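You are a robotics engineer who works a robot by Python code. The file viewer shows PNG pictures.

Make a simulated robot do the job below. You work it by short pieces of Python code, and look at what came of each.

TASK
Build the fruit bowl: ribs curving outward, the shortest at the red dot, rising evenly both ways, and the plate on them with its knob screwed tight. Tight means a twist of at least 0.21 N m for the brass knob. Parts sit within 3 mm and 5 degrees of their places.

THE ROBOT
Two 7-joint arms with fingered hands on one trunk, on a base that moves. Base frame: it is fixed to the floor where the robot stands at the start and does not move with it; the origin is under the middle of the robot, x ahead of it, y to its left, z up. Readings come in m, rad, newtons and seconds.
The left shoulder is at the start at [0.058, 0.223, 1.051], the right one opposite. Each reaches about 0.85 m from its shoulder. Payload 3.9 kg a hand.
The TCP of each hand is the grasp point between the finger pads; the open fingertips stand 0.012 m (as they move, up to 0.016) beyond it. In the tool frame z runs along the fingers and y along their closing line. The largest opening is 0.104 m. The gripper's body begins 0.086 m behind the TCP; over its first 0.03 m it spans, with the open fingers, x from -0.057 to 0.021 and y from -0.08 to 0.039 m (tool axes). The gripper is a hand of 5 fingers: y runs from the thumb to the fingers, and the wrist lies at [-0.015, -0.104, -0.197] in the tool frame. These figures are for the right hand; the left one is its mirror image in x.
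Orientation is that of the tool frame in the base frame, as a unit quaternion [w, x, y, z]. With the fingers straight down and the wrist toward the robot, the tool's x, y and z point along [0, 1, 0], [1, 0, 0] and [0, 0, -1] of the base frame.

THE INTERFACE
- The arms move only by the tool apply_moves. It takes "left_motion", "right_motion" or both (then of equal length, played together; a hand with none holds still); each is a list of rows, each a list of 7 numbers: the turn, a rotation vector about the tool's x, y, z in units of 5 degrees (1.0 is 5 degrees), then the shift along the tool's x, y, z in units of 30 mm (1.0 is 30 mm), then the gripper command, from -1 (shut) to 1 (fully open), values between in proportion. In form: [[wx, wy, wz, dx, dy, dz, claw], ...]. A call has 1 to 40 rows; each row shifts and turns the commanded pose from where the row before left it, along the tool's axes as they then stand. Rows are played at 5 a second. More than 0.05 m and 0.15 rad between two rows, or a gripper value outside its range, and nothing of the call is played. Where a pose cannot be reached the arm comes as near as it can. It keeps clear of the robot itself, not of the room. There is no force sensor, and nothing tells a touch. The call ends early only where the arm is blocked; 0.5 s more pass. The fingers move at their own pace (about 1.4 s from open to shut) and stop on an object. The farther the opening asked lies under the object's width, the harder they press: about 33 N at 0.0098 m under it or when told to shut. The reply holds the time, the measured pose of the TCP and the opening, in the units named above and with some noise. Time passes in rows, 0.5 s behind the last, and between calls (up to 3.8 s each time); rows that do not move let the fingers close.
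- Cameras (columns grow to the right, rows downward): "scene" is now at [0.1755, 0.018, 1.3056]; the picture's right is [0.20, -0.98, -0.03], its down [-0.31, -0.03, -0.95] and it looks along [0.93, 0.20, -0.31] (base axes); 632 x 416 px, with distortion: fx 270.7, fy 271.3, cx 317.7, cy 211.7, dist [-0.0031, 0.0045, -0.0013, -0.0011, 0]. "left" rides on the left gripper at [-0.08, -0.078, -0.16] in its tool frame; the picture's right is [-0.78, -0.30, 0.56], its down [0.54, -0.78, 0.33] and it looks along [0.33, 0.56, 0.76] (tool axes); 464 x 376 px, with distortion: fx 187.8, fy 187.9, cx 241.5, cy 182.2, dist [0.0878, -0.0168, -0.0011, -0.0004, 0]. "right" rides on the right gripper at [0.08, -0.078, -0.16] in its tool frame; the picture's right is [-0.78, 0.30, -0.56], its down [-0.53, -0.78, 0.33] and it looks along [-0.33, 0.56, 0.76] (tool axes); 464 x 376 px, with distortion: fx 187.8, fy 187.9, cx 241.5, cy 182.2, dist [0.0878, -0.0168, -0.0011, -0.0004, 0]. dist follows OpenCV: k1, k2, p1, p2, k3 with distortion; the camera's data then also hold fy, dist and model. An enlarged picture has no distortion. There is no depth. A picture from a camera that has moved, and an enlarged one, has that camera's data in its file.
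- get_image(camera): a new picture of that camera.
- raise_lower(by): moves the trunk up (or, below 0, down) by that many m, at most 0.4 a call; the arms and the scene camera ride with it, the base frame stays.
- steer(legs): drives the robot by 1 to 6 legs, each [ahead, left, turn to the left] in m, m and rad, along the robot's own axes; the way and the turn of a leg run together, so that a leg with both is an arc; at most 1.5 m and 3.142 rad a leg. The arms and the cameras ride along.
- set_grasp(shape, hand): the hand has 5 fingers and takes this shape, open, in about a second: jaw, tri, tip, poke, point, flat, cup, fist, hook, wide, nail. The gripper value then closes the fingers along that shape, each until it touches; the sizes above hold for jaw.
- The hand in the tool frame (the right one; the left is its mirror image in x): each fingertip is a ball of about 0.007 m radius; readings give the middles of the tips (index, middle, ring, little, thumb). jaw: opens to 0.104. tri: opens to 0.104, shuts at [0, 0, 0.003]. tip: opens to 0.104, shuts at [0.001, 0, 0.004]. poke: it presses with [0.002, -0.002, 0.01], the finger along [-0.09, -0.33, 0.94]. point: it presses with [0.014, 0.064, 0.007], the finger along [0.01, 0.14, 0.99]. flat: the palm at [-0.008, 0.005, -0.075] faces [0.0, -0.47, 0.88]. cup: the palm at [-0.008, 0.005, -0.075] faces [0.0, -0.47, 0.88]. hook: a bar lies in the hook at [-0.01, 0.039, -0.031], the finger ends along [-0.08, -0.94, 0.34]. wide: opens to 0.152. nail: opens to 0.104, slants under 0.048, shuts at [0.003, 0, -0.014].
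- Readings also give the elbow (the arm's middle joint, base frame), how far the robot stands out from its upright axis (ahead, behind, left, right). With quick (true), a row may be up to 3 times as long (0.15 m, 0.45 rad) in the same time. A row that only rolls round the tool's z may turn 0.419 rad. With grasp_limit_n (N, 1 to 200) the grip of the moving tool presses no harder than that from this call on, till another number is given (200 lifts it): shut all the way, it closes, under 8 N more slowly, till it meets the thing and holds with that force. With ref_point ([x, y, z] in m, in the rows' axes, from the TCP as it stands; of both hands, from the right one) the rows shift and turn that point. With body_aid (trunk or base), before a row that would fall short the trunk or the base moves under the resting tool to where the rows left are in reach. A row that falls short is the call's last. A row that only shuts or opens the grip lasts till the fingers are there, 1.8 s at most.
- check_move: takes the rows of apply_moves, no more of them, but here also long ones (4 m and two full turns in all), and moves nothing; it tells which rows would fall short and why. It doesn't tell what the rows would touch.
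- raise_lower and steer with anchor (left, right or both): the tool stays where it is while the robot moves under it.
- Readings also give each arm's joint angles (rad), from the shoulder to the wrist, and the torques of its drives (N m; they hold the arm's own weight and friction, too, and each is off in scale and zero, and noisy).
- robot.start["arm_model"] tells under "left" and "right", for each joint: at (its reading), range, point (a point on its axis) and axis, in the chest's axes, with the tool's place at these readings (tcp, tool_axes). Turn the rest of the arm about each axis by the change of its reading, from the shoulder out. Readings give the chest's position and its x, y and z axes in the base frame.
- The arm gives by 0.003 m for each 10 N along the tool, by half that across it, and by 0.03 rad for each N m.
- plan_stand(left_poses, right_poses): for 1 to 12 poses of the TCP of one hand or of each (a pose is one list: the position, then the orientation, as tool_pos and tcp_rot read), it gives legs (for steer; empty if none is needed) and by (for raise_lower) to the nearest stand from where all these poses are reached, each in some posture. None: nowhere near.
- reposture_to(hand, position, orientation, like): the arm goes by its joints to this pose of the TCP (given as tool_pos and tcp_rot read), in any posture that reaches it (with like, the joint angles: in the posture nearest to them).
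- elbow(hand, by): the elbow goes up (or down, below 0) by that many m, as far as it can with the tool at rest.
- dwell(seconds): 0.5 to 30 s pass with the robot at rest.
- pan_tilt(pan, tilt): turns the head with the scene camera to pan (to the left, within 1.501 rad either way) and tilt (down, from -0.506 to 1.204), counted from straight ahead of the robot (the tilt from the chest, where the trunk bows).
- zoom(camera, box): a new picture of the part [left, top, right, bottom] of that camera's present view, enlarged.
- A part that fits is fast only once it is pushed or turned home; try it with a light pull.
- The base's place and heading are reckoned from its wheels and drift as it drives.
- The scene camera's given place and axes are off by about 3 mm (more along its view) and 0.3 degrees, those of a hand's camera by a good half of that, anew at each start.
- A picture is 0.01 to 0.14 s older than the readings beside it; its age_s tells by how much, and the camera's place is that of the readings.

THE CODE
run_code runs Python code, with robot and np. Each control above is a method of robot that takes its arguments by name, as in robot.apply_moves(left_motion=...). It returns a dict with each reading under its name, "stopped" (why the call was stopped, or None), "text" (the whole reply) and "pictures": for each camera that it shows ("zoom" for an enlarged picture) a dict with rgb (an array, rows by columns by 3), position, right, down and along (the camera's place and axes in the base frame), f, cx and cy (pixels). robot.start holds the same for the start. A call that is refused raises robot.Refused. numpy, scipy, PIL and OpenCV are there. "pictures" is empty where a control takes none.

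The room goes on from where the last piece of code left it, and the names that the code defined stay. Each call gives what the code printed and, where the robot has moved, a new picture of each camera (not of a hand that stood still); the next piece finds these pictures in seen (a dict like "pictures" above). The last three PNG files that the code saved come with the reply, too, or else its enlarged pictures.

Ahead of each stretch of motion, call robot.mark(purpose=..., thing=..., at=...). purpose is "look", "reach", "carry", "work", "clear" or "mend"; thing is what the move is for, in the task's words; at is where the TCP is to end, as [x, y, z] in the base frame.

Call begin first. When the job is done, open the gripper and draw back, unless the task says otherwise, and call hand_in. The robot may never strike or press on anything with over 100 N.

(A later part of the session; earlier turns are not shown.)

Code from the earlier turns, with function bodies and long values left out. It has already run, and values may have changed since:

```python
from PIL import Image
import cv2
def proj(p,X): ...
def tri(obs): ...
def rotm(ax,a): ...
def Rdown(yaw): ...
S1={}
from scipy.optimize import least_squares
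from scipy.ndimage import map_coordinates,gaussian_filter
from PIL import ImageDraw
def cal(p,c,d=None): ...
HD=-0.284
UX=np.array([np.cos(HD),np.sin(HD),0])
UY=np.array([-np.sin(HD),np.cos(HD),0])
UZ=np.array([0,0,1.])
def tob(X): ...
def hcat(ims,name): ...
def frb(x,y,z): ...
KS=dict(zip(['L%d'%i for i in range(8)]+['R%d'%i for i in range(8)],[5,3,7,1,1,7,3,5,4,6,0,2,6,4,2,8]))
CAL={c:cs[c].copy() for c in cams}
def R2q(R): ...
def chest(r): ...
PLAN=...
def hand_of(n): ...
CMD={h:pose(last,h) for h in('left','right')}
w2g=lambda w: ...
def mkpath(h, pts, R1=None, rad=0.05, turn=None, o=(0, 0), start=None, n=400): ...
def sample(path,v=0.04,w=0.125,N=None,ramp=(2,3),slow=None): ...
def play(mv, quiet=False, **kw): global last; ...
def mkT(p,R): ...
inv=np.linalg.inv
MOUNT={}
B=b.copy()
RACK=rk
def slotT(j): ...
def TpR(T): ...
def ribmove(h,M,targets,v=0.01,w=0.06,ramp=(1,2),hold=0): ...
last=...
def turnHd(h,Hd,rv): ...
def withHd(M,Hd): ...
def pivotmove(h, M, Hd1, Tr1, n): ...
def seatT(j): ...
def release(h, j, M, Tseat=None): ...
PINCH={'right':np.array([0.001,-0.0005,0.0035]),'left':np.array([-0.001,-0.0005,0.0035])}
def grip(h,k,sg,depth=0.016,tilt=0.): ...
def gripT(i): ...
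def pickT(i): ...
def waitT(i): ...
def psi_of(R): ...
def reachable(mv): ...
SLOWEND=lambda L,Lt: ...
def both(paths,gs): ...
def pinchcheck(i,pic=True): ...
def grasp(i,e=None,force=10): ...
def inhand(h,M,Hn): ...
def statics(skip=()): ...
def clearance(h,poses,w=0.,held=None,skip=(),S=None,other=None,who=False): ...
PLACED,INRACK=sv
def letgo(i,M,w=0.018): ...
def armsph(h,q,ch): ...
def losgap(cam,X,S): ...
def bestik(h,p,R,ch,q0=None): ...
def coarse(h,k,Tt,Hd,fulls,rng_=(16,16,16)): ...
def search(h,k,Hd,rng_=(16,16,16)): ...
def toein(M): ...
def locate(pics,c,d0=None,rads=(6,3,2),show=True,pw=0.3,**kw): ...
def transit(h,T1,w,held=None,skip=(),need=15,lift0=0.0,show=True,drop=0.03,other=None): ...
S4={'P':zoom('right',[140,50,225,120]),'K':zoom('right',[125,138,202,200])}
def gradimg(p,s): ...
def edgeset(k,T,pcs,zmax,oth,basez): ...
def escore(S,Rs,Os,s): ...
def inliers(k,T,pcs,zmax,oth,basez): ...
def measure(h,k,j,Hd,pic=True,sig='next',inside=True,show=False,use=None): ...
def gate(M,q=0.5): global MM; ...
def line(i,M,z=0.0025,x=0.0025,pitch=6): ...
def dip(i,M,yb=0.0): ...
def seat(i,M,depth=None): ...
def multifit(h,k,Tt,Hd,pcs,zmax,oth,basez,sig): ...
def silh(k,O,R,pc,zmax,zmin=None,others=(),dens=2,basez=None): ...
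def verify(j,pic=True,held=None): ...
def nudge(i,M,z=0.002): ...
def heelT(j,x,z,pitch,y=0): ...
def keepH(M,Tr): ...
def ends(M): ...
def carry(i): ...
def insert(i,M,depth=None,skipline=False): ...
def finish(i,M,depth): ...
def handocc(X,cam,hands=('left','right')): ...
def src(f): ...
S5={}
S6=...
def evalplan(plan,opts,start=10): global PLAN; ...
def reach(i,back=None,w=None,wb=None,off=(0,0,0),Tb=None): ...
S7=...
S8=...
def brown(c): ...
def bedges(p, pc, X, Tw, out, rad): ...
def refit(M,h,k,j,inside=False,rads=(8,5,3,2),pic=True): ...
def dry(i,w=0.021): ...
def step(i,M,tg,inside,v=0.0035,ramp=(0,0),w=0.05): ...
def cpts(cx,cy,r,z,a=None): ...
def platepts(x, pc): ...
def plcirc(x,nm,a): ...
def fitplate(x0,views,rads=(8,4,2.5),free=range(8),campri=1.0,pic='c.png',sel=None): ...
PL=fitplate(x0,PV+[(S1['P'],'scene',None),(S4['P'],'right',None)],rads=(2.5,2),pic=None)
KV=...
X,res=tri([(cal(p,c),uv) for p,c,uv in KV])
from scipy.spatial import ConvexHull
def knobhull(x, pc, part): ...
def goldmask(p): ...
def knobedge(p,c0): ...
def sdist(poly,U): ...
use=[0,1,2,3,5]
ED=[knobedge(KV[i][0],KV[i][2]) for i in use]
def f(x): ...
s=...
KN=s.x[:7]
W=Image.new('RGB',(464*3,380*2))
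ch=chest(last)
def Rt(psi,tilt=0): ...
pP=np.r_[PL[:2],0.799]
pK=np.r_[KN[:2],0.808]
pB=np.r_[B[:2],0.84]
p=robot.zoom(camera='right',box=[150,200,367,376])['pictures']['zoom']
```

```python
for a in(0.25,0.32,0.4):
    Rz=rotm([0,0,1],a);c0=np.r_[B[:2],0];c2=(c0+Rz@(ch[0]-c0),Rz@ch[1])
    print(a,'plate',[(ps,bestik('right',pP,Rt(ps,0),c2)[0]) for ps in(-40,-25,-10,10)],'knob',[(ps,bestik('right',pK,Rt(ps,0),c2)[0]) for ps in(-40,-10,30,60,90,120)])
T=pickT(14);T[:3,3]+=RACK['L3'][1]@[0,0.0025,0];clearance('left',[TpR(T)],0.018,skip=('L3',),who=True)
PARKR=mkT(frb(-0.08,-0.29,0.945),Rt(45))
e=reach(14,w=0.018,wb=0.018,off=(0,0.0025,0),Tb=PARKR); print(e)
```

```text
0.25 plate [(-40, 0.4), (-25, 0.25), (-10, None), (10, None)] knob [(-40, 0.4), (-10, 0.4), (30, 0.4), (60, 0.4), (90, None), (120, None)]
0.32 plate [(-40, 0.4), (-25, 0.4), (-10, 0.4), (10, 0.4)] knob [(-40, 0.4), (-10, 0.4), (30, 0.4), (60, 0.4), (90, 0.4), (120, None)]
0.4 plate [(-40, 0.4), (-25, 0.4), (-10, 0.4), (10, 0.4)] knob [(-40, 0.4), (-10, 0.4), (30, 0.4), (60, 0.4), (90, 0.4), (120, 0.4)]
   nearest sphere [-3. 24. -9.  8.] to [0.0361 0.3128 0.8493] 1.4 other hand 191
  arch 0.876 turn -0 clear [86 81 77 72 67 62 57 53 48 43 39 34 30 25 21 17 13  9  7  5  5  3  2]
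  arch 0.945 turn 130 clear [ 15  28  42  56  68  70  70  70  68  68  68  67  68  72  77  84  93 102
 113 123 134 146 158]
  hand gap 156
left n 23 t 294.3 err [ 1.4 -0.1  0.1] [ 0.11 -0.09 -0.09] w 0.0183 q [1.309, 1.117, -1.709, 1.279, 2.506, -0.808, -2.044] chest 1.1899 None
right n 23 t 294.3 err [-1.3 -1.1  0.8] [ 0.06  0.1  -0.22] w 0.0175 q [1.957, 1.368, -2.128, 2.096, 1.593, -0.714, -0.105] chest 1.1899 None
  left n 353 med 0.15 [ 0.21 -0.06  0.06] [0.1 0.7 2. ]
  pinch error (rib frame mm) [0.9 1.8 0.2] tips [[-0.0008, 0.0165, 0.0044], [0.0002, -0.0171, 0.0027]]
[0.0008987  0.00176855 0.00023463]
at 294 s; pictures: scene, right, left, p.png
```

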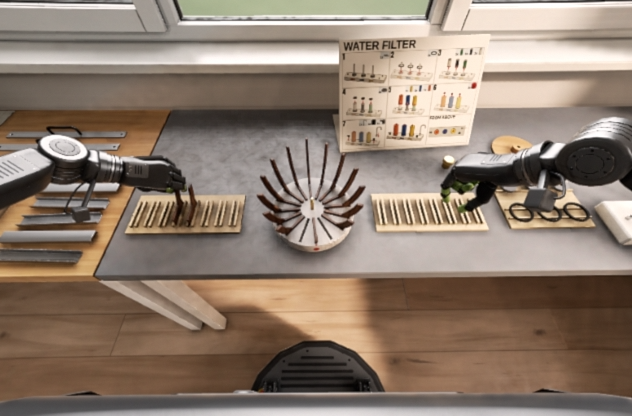

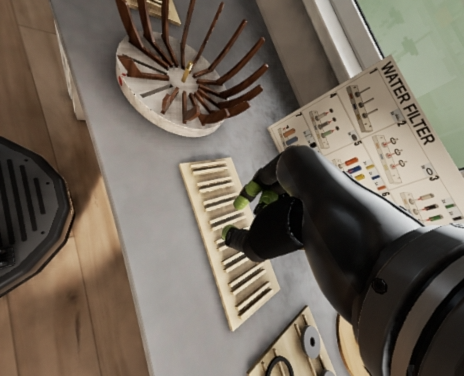

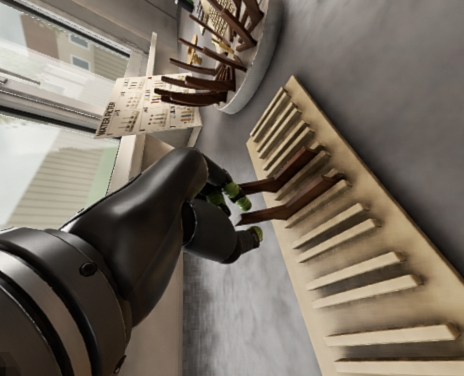

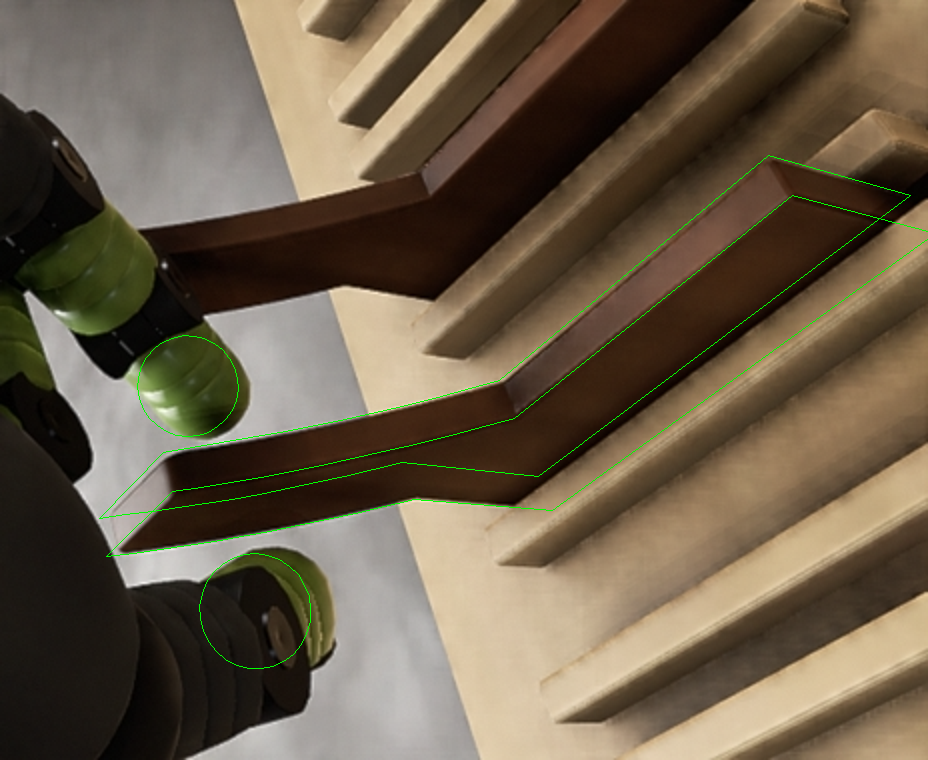

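```python
verify(0)
def dry2(i):
    n,j,sg=PLAN[i];h=hand_of(n);k=KS[n];Hd=inv(gripT(i));INRACK.discard(n)
    try:
        b=sample(transit(h,heelT(j,-0.003,0.011,6.5)@inv(Hd),0,(k,Hd),need=18,lift0=0.03,drop=0.025),N=30,ramp=(0,0))
        c=[TpR(heelT(j,0.0016,-0.004,6)@inv(Hd)),TpR(heelT(j,0.0016,-0.004,9)@inv(Hd)),TpR(seatT(j)@inv(Hd)),TpR(heelT(j,0,-0.018,3)@inv(Hd)),TpR(mkT([0,0,.035],np.eye(3))@seatT(j)@inv(Hd))]
    finally: INRACK.add(n)
    print(clearance(h,c,0.002,skip=(n,)));reachable({h:(b+c,None)})
dry2(14)
grasp(14,np.array([0.0005,0.0005,0])); M=carry(14); print(ends(M))
```

```text
joint 271/0.13 51/0.14 | 310/0.15 15/0.09 | 165/0.17 76/0.15
  toe x -0.68 y 0.22 z -18.23 | heel x -0.68 y 0.03 z -18.16 | yaw -0.16 toe-down 0.07 roll -1.10
  arch 0.958 turn 163 clear [ 9 19 32 31 35 42 51 61 77 60 40 29 26 27 27 23 26 35 32 32 30 23 13]
(array([12, 13,  7,  6, 23]), array([], dtype=int64), 25)
left n 1 t 295.9 err [1.1 0.3 0.2] [ 0.18 -0.21  0.05] w 0.0026 q [1.309, 1.119, -1.709, 1.281, 2.506, -0.808, -2.044] chest 1.1899 None
  tips [-0.0011, 0.0083, 0.0033] [0.0005, -0.0076, 0.0034]
  arch 0.958 turn 163 clear [ 9 19 32 31 35 42 51 61 77 60 40 29 26 27 27 23 26 35 32 32 30 23 13]
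left n 30 t 303.1 err [0.5 1.  0.8] [ 0.17  0.08 -0.17] w 0.0025 q [1.566, -0.024, -1.962, 1.452, 1.583, -1.974, 2.709] chest 1.1917 None
  tips [-0.0011, 0.0083, 0.0033] [-0.0005, -0.0077, 0.0032]
  starts [0.58, 0.55, 0.57, 0.57, 0.57]
  joint 181/0.30 125/0.28 | 50/0.65 125/0.18 | 173/0.13 17/0.82 | 80/0.17 15/0.97 | 245/0.16 106/0.22 | 62/0.30 104/0.28
  toe x -2.45 y -5.09 z 15.07 | heel x -2.55 y -5.32 z 11.33 | yaw -0.20 toe-down -3.16 roll -1.78
  quality 0.61 tool-cmd [0.7 0.6 0.5] [ 0.95 -0.22 -0.48]
  in hand: turn [-0.9   3.   -0.41] pinch [76.6  2.8 51.1] nominal [74.3  0.  51.4]
(array([-0.00244834, -0.00508852,  0.01507488]), array([-0.00255193, -0.00532395,  0.01133044]))
at 303 s; pictures: scene, left, v.png, m.png
```

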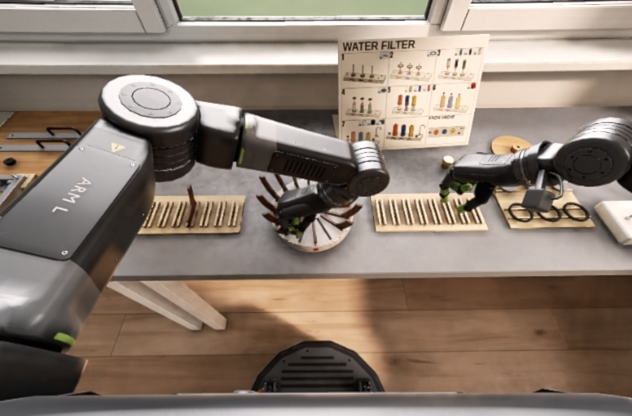

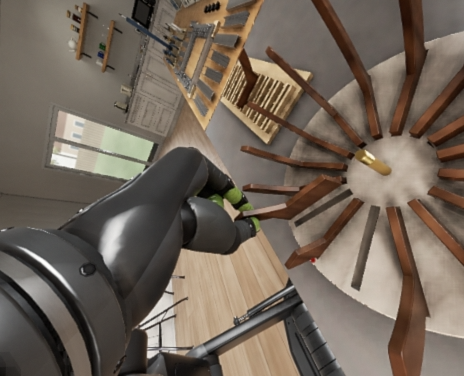

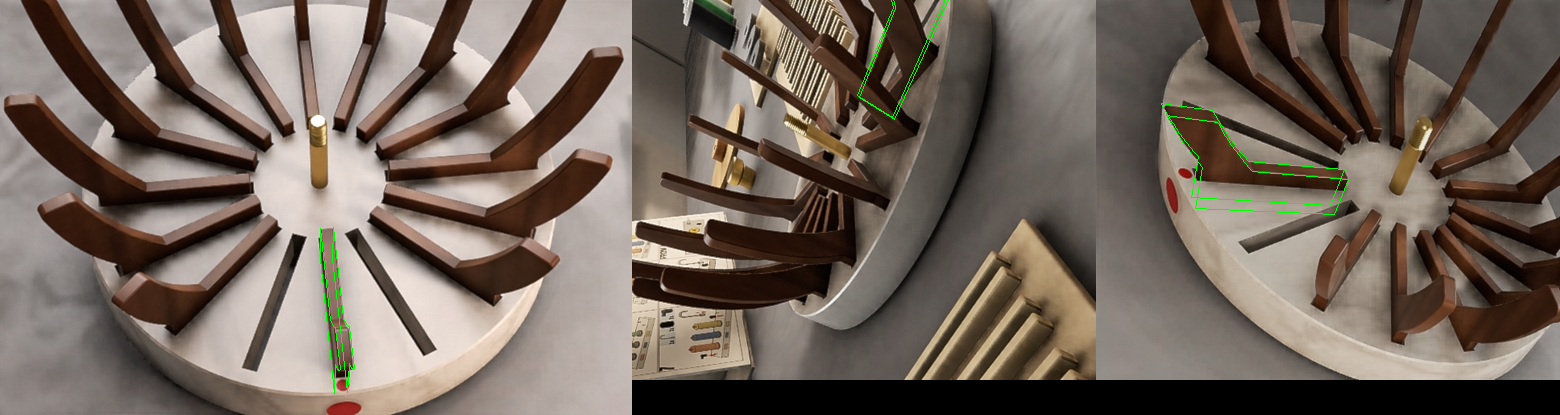

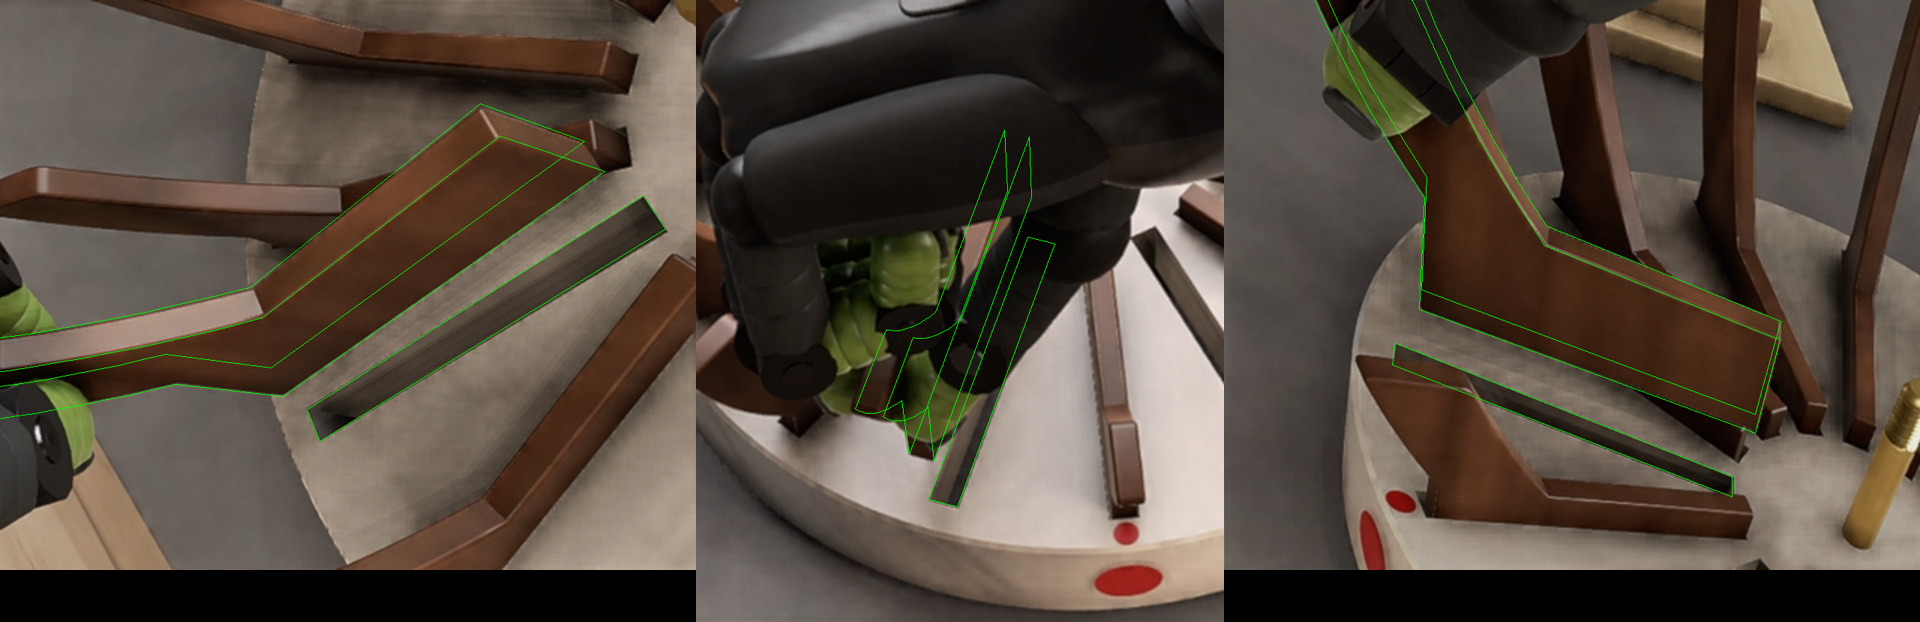

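```python
letgo.__defaults__=(0.016,)
M=insert(14,M); print(ends(M))
```

```text
clear [18 18 17]
left n 3 t 303.9 err [-0.2  2.   0.9] [ 0.07  0.05 -0.3 ] w 0.0025 q [1.587, -0.017, -2.005, 1.51, 1.59, -1.883, 2.77] chest 1.1929 None
  starts [0.52, 0.52, 0.52, 0.52, 0.5]
  joint 181/0.29 116/0.31 | 34/0.61 123/0.22 | 144/0.14 18/0.72 | 72/0.24 17/0.73 | 222/0.16 94/0.26 | 48/0.42 97/0.37
  toe x -1.14 y -0.37 z 9.69 | heel x -1.51 y -0.44 z 2.53 | yaw -0.07 toe-down -6.04 roll -0.55
  quality 0.58 tool-cmd [-0.1  1.4 -0. ] [ 1.08 -0.49 -0.44]
  in hand: turn [-1.22  3.09 -0.49] pinch [76.7  2.5 51.1] nominal [74.3  0.  51.4]
  clear [17 16 15 15 15]
left n 5 t 305.2 err [-0.1  0.4  0.7] [-0.07 -0.03 -0.3 ] w 0.0025 q [1.574, -0.019, -2.011, 1.511, 1.581, -1.876, 2.777] chest 1.1929 None
  starts [0.53, 0.49, 0.53, 0.53, 0.53]
  joint 174/0.24 102/0.28 | 21/0.98 106/0.25 | 121/0.12 7/1.16 | 62/0.15 5/0.66 | 185/0.20 72/0.29 | 35/0.38 75/0.48
  toe x 0.88 y 0.18 z 4.11 | heel x 0.49 y 0.21 z -3.12 | yaw 0.03 toe-down -6.10 roll -0.51
  quality 0.56 tool-cmd [0.6 0.9 0.5] [ 0.81 -0.4  -0.43]
  in hand: turn [-1.41  3.09 -0.63] pinch [76.9  2.4 50.9] nominal [74.3  0.  51.4]
  clear [13 12 10  9  7]
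left n 5 t 306.7 err [-1.   3.   0.5] [ 0.2   0.18 -0.4 ] w 0.0025 q [1.471, -0.024, -1.93, 1.375, 1.524, -1.984, 2.635] chest 1.188 None
  starts [0.53, 0.41, 0.53, 0.53, 0.48]
  joint 175/0.36 65/0.28 | 25/0.16 63/0.38 | 130/0.10 11/0.60 | 66/0.15 9/0.37 | 157/0.18 58/0.20 | 36/0.45 57/0.27
  toe x 0.11 y -1.35 z -16.63 | heel x 0.09 y -0.91 z -18.03 | yaw 0.37 toe-down -1.18 roll 0.22
  quality 0.57 tool-cmd [1.  2.2 1.1] [ 0.39  0.01 -0.22]
  in hand: turn [-1.4   1.79 -0.74] pinch [76.2  2.4 51.5] nominal [74.3  0.  51.4]
  clear [ 1  1  5  6 16]
left n 5 t 309.1 err [1.4 1.3 0.7] [ 0.07  0.07 -0.26] w 0.0155 q [1.562, -0.021, -1.936, 1.415, 1.611, -1.99, 2.642] chest 1.1916 None
  joint 184/0.12 35/0.14 | 172/0.21 100/0.17 | 207/0.15 92/0.16
  toe x -0.38 y 0.05 z -18.62 | heel x -0.38 y -0.15 z -18.78 | yaw -0.17 toe-down -0.13 roll -0.38
DONE 14
(array([ 0.00010995, -0.0013497 , -0.01662705]), array([ 9.41553059e-05, -9.14409445e-04, -1.80263126e-02]))
at 309 s; pictures: scene, left, m.png, v.png
```

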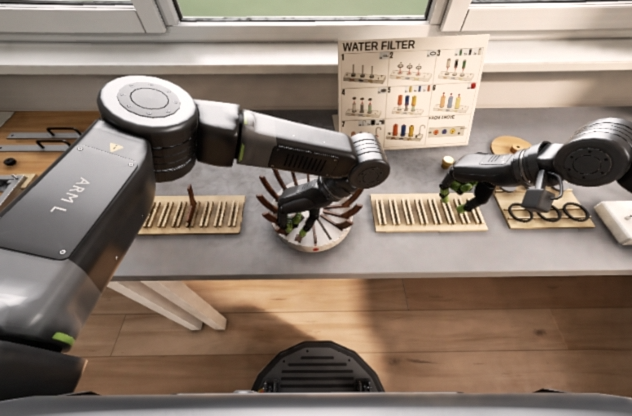

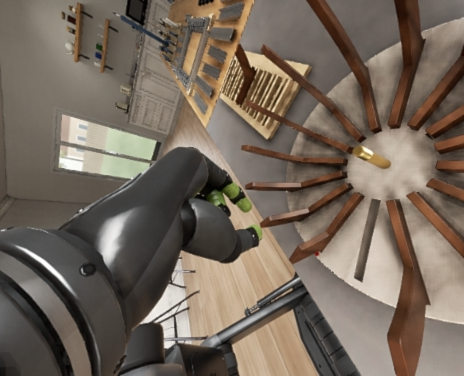

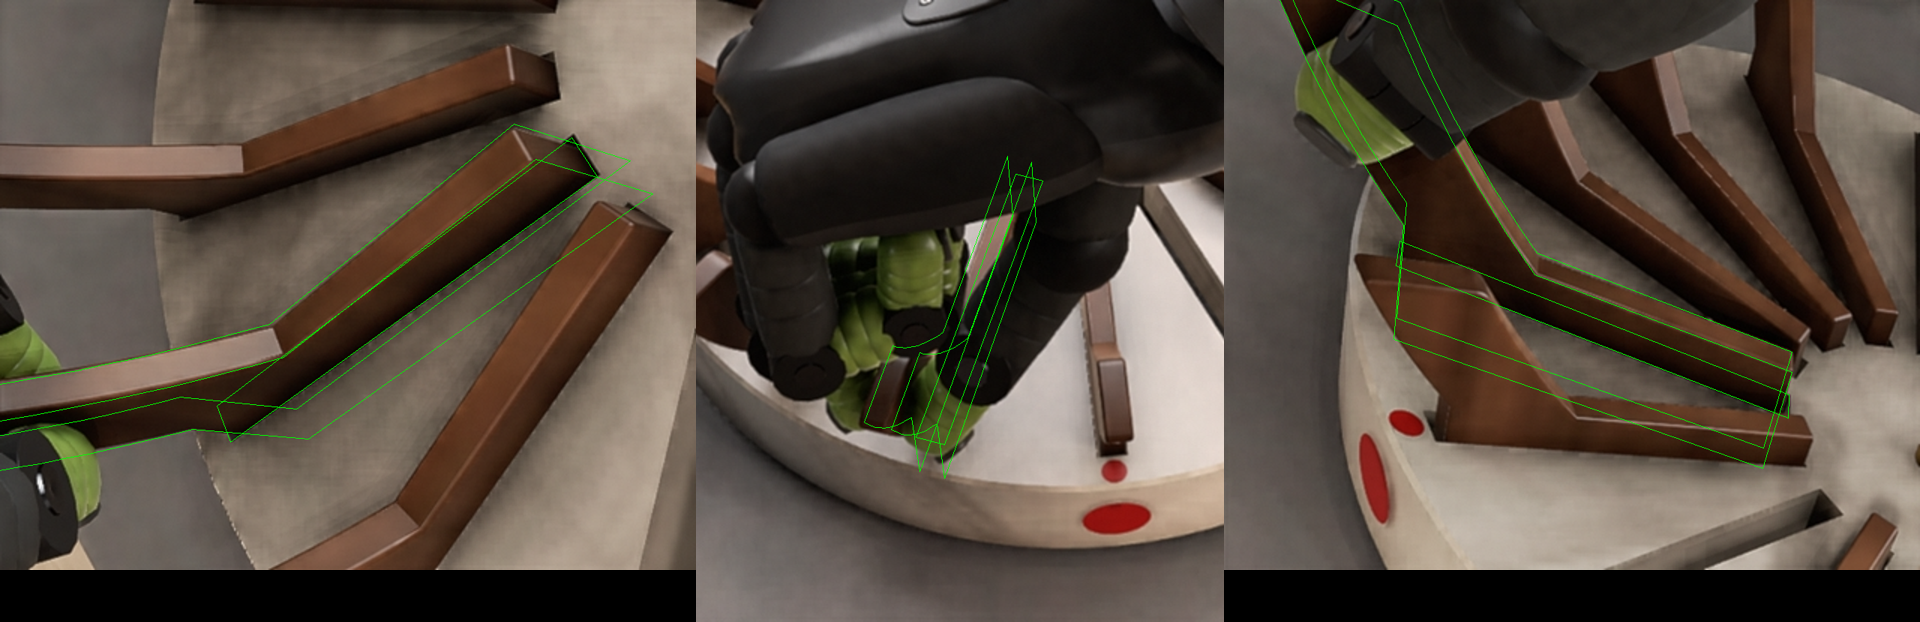

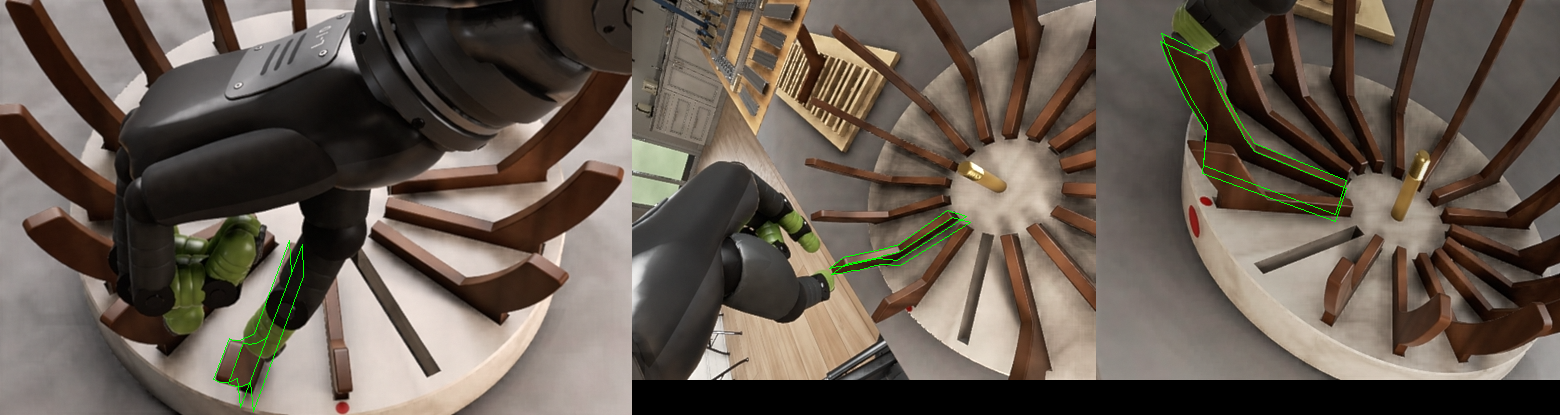

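```python
dry(15); e=reach(15); print(e)
```

```text
arch 0.905 turn 20 clear [18 23 24 28 23 18 19 15 18 25 23 25 34 46 60 69 58 48 38 28 17  6  5]
  arch 0.957 turn -153 clear [ 92 113 136 146 149 142 128 110  88  66  45  27  21  27  24  24  27  44
  57  47  31  23  13]
every row is in reach
left fingertips at the last pose, as now bent (base frame): [[1.105, -0.083, 0.876], [1.117, -0.056, 0.923], [1.133, -0.048, 0.929], [1.144, -0.043, 0.932], [1.098, -0.053, 0.875]]
  arch 0.905 turn 20 clear [18 23 24 28 23 18 19 15 18 25 23 25 34 46 60 69 58 48 38 28 17  6  5]
left n 14 t 312.3 err [ 0.3  0.6 -0.2] [ 0.18  0.01 -0.29] w 0.0206 q [1.578, 0.616, -2.08, 1.501, 1.084, -1.595, 2.724] chest 1.1914 None
  left n 16 med 0.05 [ 0.28 -0.01  0.04] [-0.1  0.6  2.5]
  pinch error (rib frame mm) [ 3.2 -0.4  0.1] tips [[0.0004, 0.0173, 0.0042], [-0.0003, -0.0189, 0.0033]]
  poor view; by the readings [ 0.1  0.7 -0.2]
[ 9.60525902e-05  6.98631819e-04 -2.07706261e-04]
at 312 s; pictures: scene, left, p.png
```

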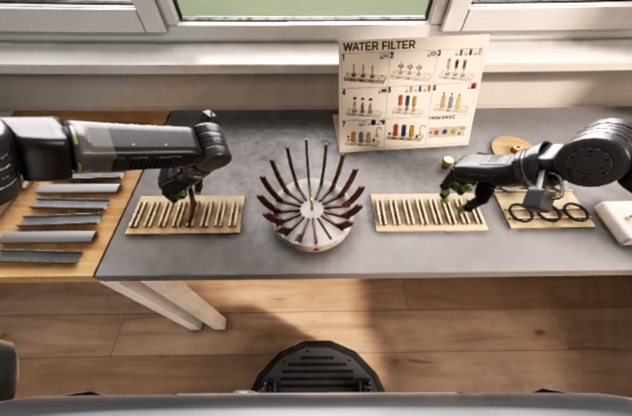

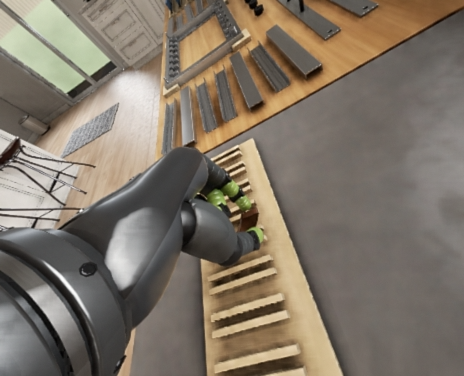

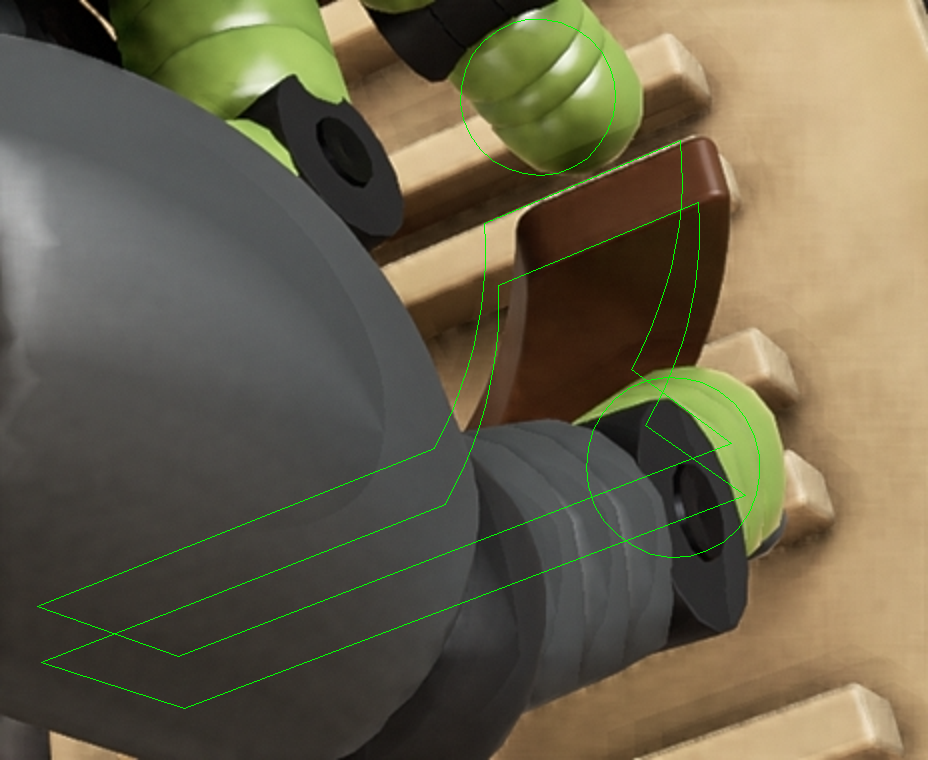

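```python
grasp(15,None); M=carry(15); print(ends(M))
```

```text
left n 1 t 314.1 err [ 0.4  1.  -0.1] [ 0.18  0.01 -0.29] w 0.0039 q [1.58, 0.618, -2.08, 1.501, 1.084, -1.595, 2.723] chest 1.1914 None
  tips [-0.0008, 0.0084, 0.0039] [-0.001, -0.0067, 0.0023]
  arch 0.957 turn -153 clear [ 92 113 136 146 149 142 128 110  88  66  45  27  21  27  24  24  27  44
  57  47  31  23  13]
left n 29 t 320.3 err [0.8 0.3 0.2] [-0.15  0.28 -0.18] w 0.0025 q [1.719, 0.403, -2.157, 1.962, 0.747, -0.466, 1.126] chest 1.1921 None
  tips [-0.0008, 0.0084, 0.0039] [-0.0018, -0.0077, 0.0038]
  starts [0.58, 0.41, 0.58, 0.64, 0.27]
  joint 68/0.22 8/0.68 | 11/0.23 8/0.20 | 132/0.17 20/0.32 | 61/0.19 19/0.35 | 150/0.19 94/0.18 | 52/0.19 91/0.14
  toe x -2.20 y 0.30 z 16.70 | heel x -2.37 y 1.65 z 12.18 | yaw 1.14 toe-down -3.81 roll -3.38
  quality 0.64 tool-cmd [2.6 0.4 0.6] [-0.05  0.4  -0.13]
  in hand: turn [ 3.34 -1.96 -1.95] pinch [72.9 -4.6 49.1] nominal [73.8 -0.  50.4]
(array([-0.00220179,  0.00030237,  0.01669743]), array([-0.0023654 ,  0.00165369,  0.01218119]))
at 320 s; pictures: scene, left, m.png
```

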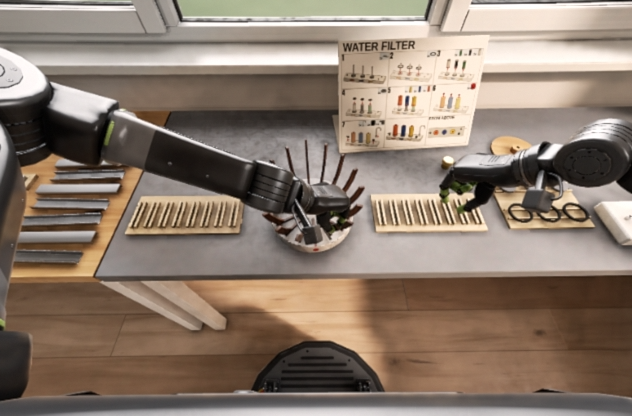

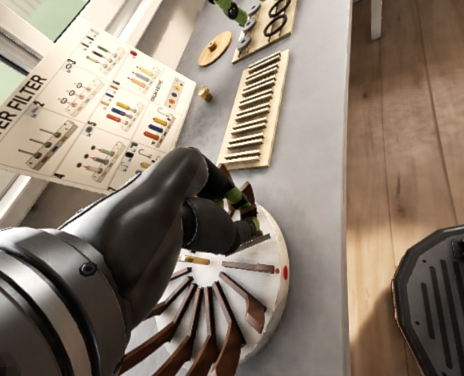

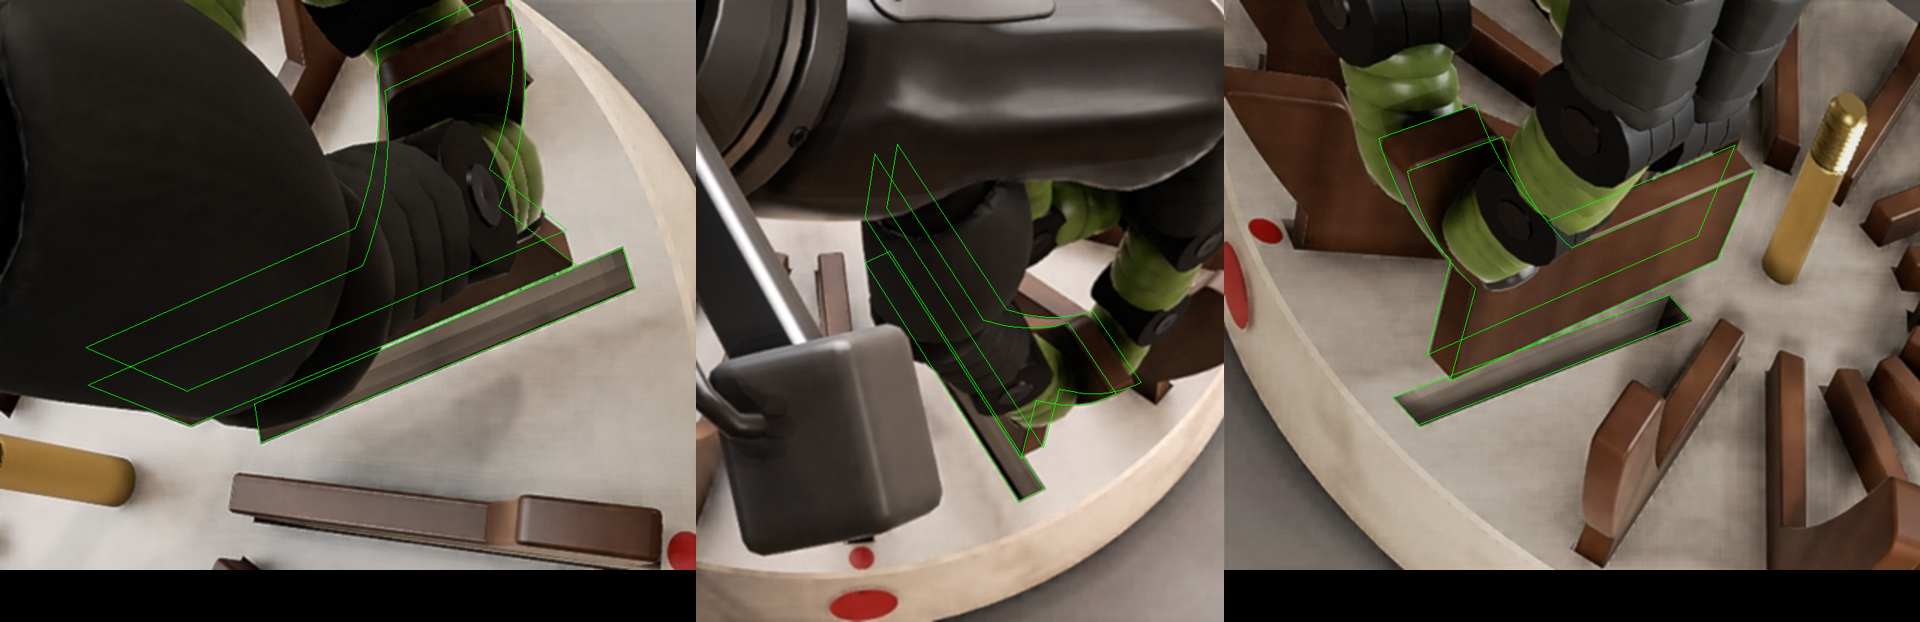

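```python
ps=ribmove('left',M,[heelT(1,0.0016,-0.004,6),heelT(1,0.0002,-0.0184,0)],v=0.02,ramp=(0,0));clearance('left',ps,0.002,who=True);clearance('left',ps[-1:],0.016,who=True)
M=step(15,M,[heelT(1,-0.0025,0.003,6)],False,v=0.008,ramp=(1,2)); M2=refit(M,'left',1,1,rads=(4,3,2));inhand('left',M2,inv(gripT(15)))
```

```text
nearest sphere [-3. 16. -9.  8.] to [-0.0675 -0.0832  0.864 ] 19.2 other hand 177
   nearest sphere [ -0. -23.  -9.  10.] to [-0.1141 -0.0124  0.8422] 12.9 other hand 181
   nearest sphere [ -0. -23.  -9.  10.] to [-0.1075 -0.0117  0.8422] 7.5 other hand 185
   nearest sphere [ -0. -23.  -9.  10.] to [-0.1075 -0.0117  0.8422] 2.8 other hand 189
   nearest sphere [ -0. -30.  -9.  10.] to [-0.1075 -0.0117  0.8422] -3.0 other hand 189
  clear [20 20 19 18]
left n 4 t 321.5 err [0.9 0.1 0.5] [-0.04 -0.08 -0.16] w 0.0025 q [1.623, 0.464, -2.105, 1.998, 0.569, -0.511, 1.143] chest 1.1921 None
  starts [0.58, 0.2, 0.52, 0.58, 0.16]
  joint 62/0.21 5/0.13 | 8/0.35 4/0.22 | 132/0.17 18/0.24 | 58/0.18 18/0.17 | 147/0.17 96/0.21 | 43/0.17 94/0.16
  toe x -2.16 y -0.64 z 11.00 | heel x -2.60 y -0.46 z 3.28 | yaw 0.15 toe-down -6.52 roll -0.15
  quality 0.58 tool-cmd [2.3 0.7 1. ] [ 0.06 -0.02  0.03]
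  in hand: turn [ 3.48 -1.85 -1.94] pinch [72.8 -4.6 49.1] nominal [73.8 -0.  50.4]
  refit 30/0.18 | 26/0.18 | 75/0.21
  toe x -2.37 y -0.72 z 10.72 | heel x -2.79 y -0.53 z 3.23 | yaw 0.16 toe-down -6.32 roll 0.36
  in hand: turn [ 3.   -2.08 -1.89] pinch [73.1 -4.1 49.2] nominal [73.8 -0.  50.4]
at 322 s; pictures: scene, left, m.png
```

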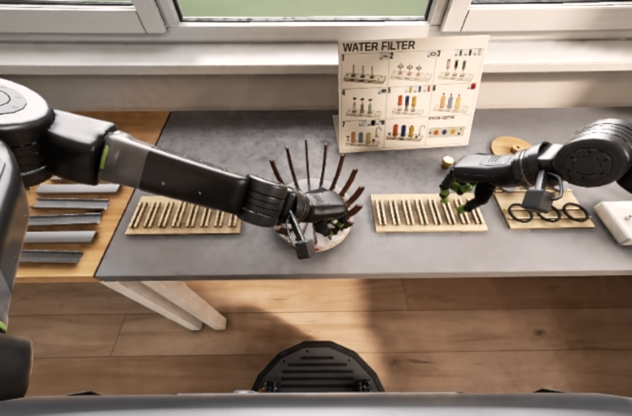

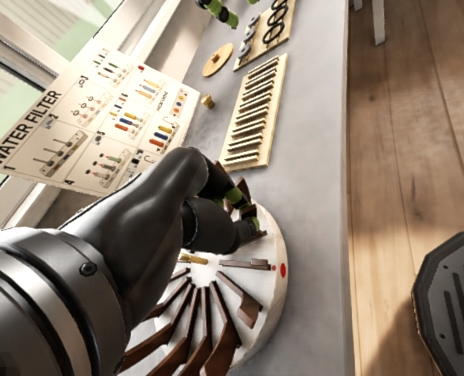

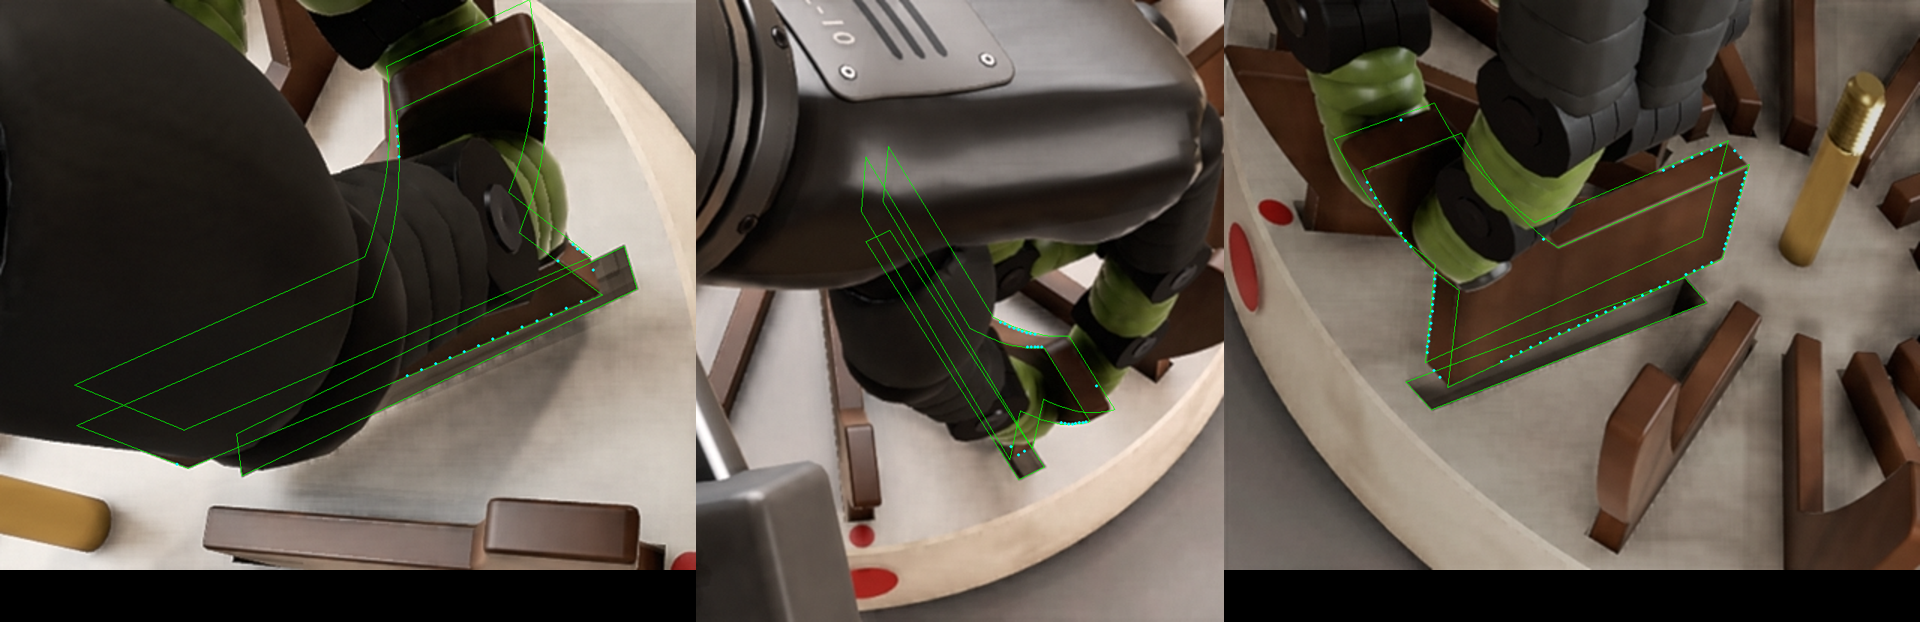

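```python
def letgo(i,M,w=0.013):
    n,j,sg=PLAN[i];h=hand_of(n);assert M['ok'];p,R=CMD[h];PLACED[j]=TpR(seatT(j))
    yr=(M['Hd']@np.r_[(inv(M['Hd'])@np.r_[PINCH[h],1])[:3]*[1,0,1],1])[1];p=p+R@[0,float(np.clip(yr+0.0007,0.001,0.0025)),0]
    robot.mark(purpose="clear",thing="rib",at=[float(v) for v in p+[0,0,0.035]])
    ps=[(p,R),(p,R)]+sample(mkpath(h,[p+[0,0,0.035]],n=30,start=(p,R)),v=0.02,ramp=(1,0));print('  clear',clearance(h,ps,w)[0])
    r=play({h:(ps,w2g(w))});verify(j)
M=insert(15,M,skipline=True); print(ends(M))
```

```text
clear [16 15 13 13 13]
left n 5 t 322.9 err [-0.7 -0.5  0.4] [ 0.18 -0.04 -0.05] w 0.0025 q [1.59, 0.459, -2.094, 1.995, 0.541, -0.527, 1.148] chest 1.1921 None
  starts [0.51, 0.1, 0.43, 0.51, 0.06]
  joint 53/0.17 0/0.00 | 4/0.83 0/0.00 | 129/0.15 10/0.24 | 45/0.10 9/0.05 | 122/0.18 74/0.15 | 37/0.16 72/0.18
  toe x 1.27 y 0.14 z 4.77 | heel x 0.63 y 0.27 z -4.49 | yaw 0.11 toe-down -7.82 roll 0.07
  quality 0.50 tool-cmd [1.8 0.3 0.5] [ 0.05  0.08 -0.  ]
  in hand: turn [ 3.18 -0.48 -1.74] pinch [73.1 -4.5 49.5] nominal [73.8 -0.  50.4]
  clear [11 10  7  5  2]
left n 5 t 324.3 err [-0.6  0.2  2. ] [0.14 0.23 0.  ] w 0.0013 q [1.602, 0.463, -2.149, 1.908, 0.651, -0.351, 1.114] chest 1.1921 None
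  starts [0.57, 0.32, 0.46, 0.57, 0.22]
  joint 45/0.25 0/0.00 | 4/0.79 0/0.00 | 142/0.20 16/0.18 | 52/0.17 16/0.43 | 147/0.19 47/0.12 | 49/0.20 49/0.11
  toe x -0.68 y -0.53 z -17.00 | heel x -0.68 y -0.87 z -17.70 | yaw -0.28 toe-down -0.58 roll 0.23
  quality 0.57 tool-cmd [0.7 1.  3.3] [0.1  0.35 0.28]
  in hand: turn [ 3.2  -1.09 -1.23] pinch [74.2 -4.4 51.5] nominal [73.8 -0.  50.4]
  clear [ 0  0  4  3 12]
left n 5 t 325.7 err [ 0.7  1.3 -1. ] [0.26 0.13 0.  ] w 0.0123 q [1.719, 0.456, -2.182, 1.953, 0.728, -0.337, 1.129] chest 1.1915 None
  joint 132/0.16 32/0.11 | 66/0.16 28/0.13 | 141/0.17 83/0.11
  toe x 1.20 y 0.35 z -18.47 | heel x 1.20 y 0.19 z -18.07 | yaw -0.13 toe-down 0.33 roll 0.05
DONE 15
(array([-0.00067965, -0.00052929, -0.0170024 ]), array([-0.00068402, -0.00086502, -0.01769556]))
at 326 s; pictures: scene, left, m.png, v.png
```

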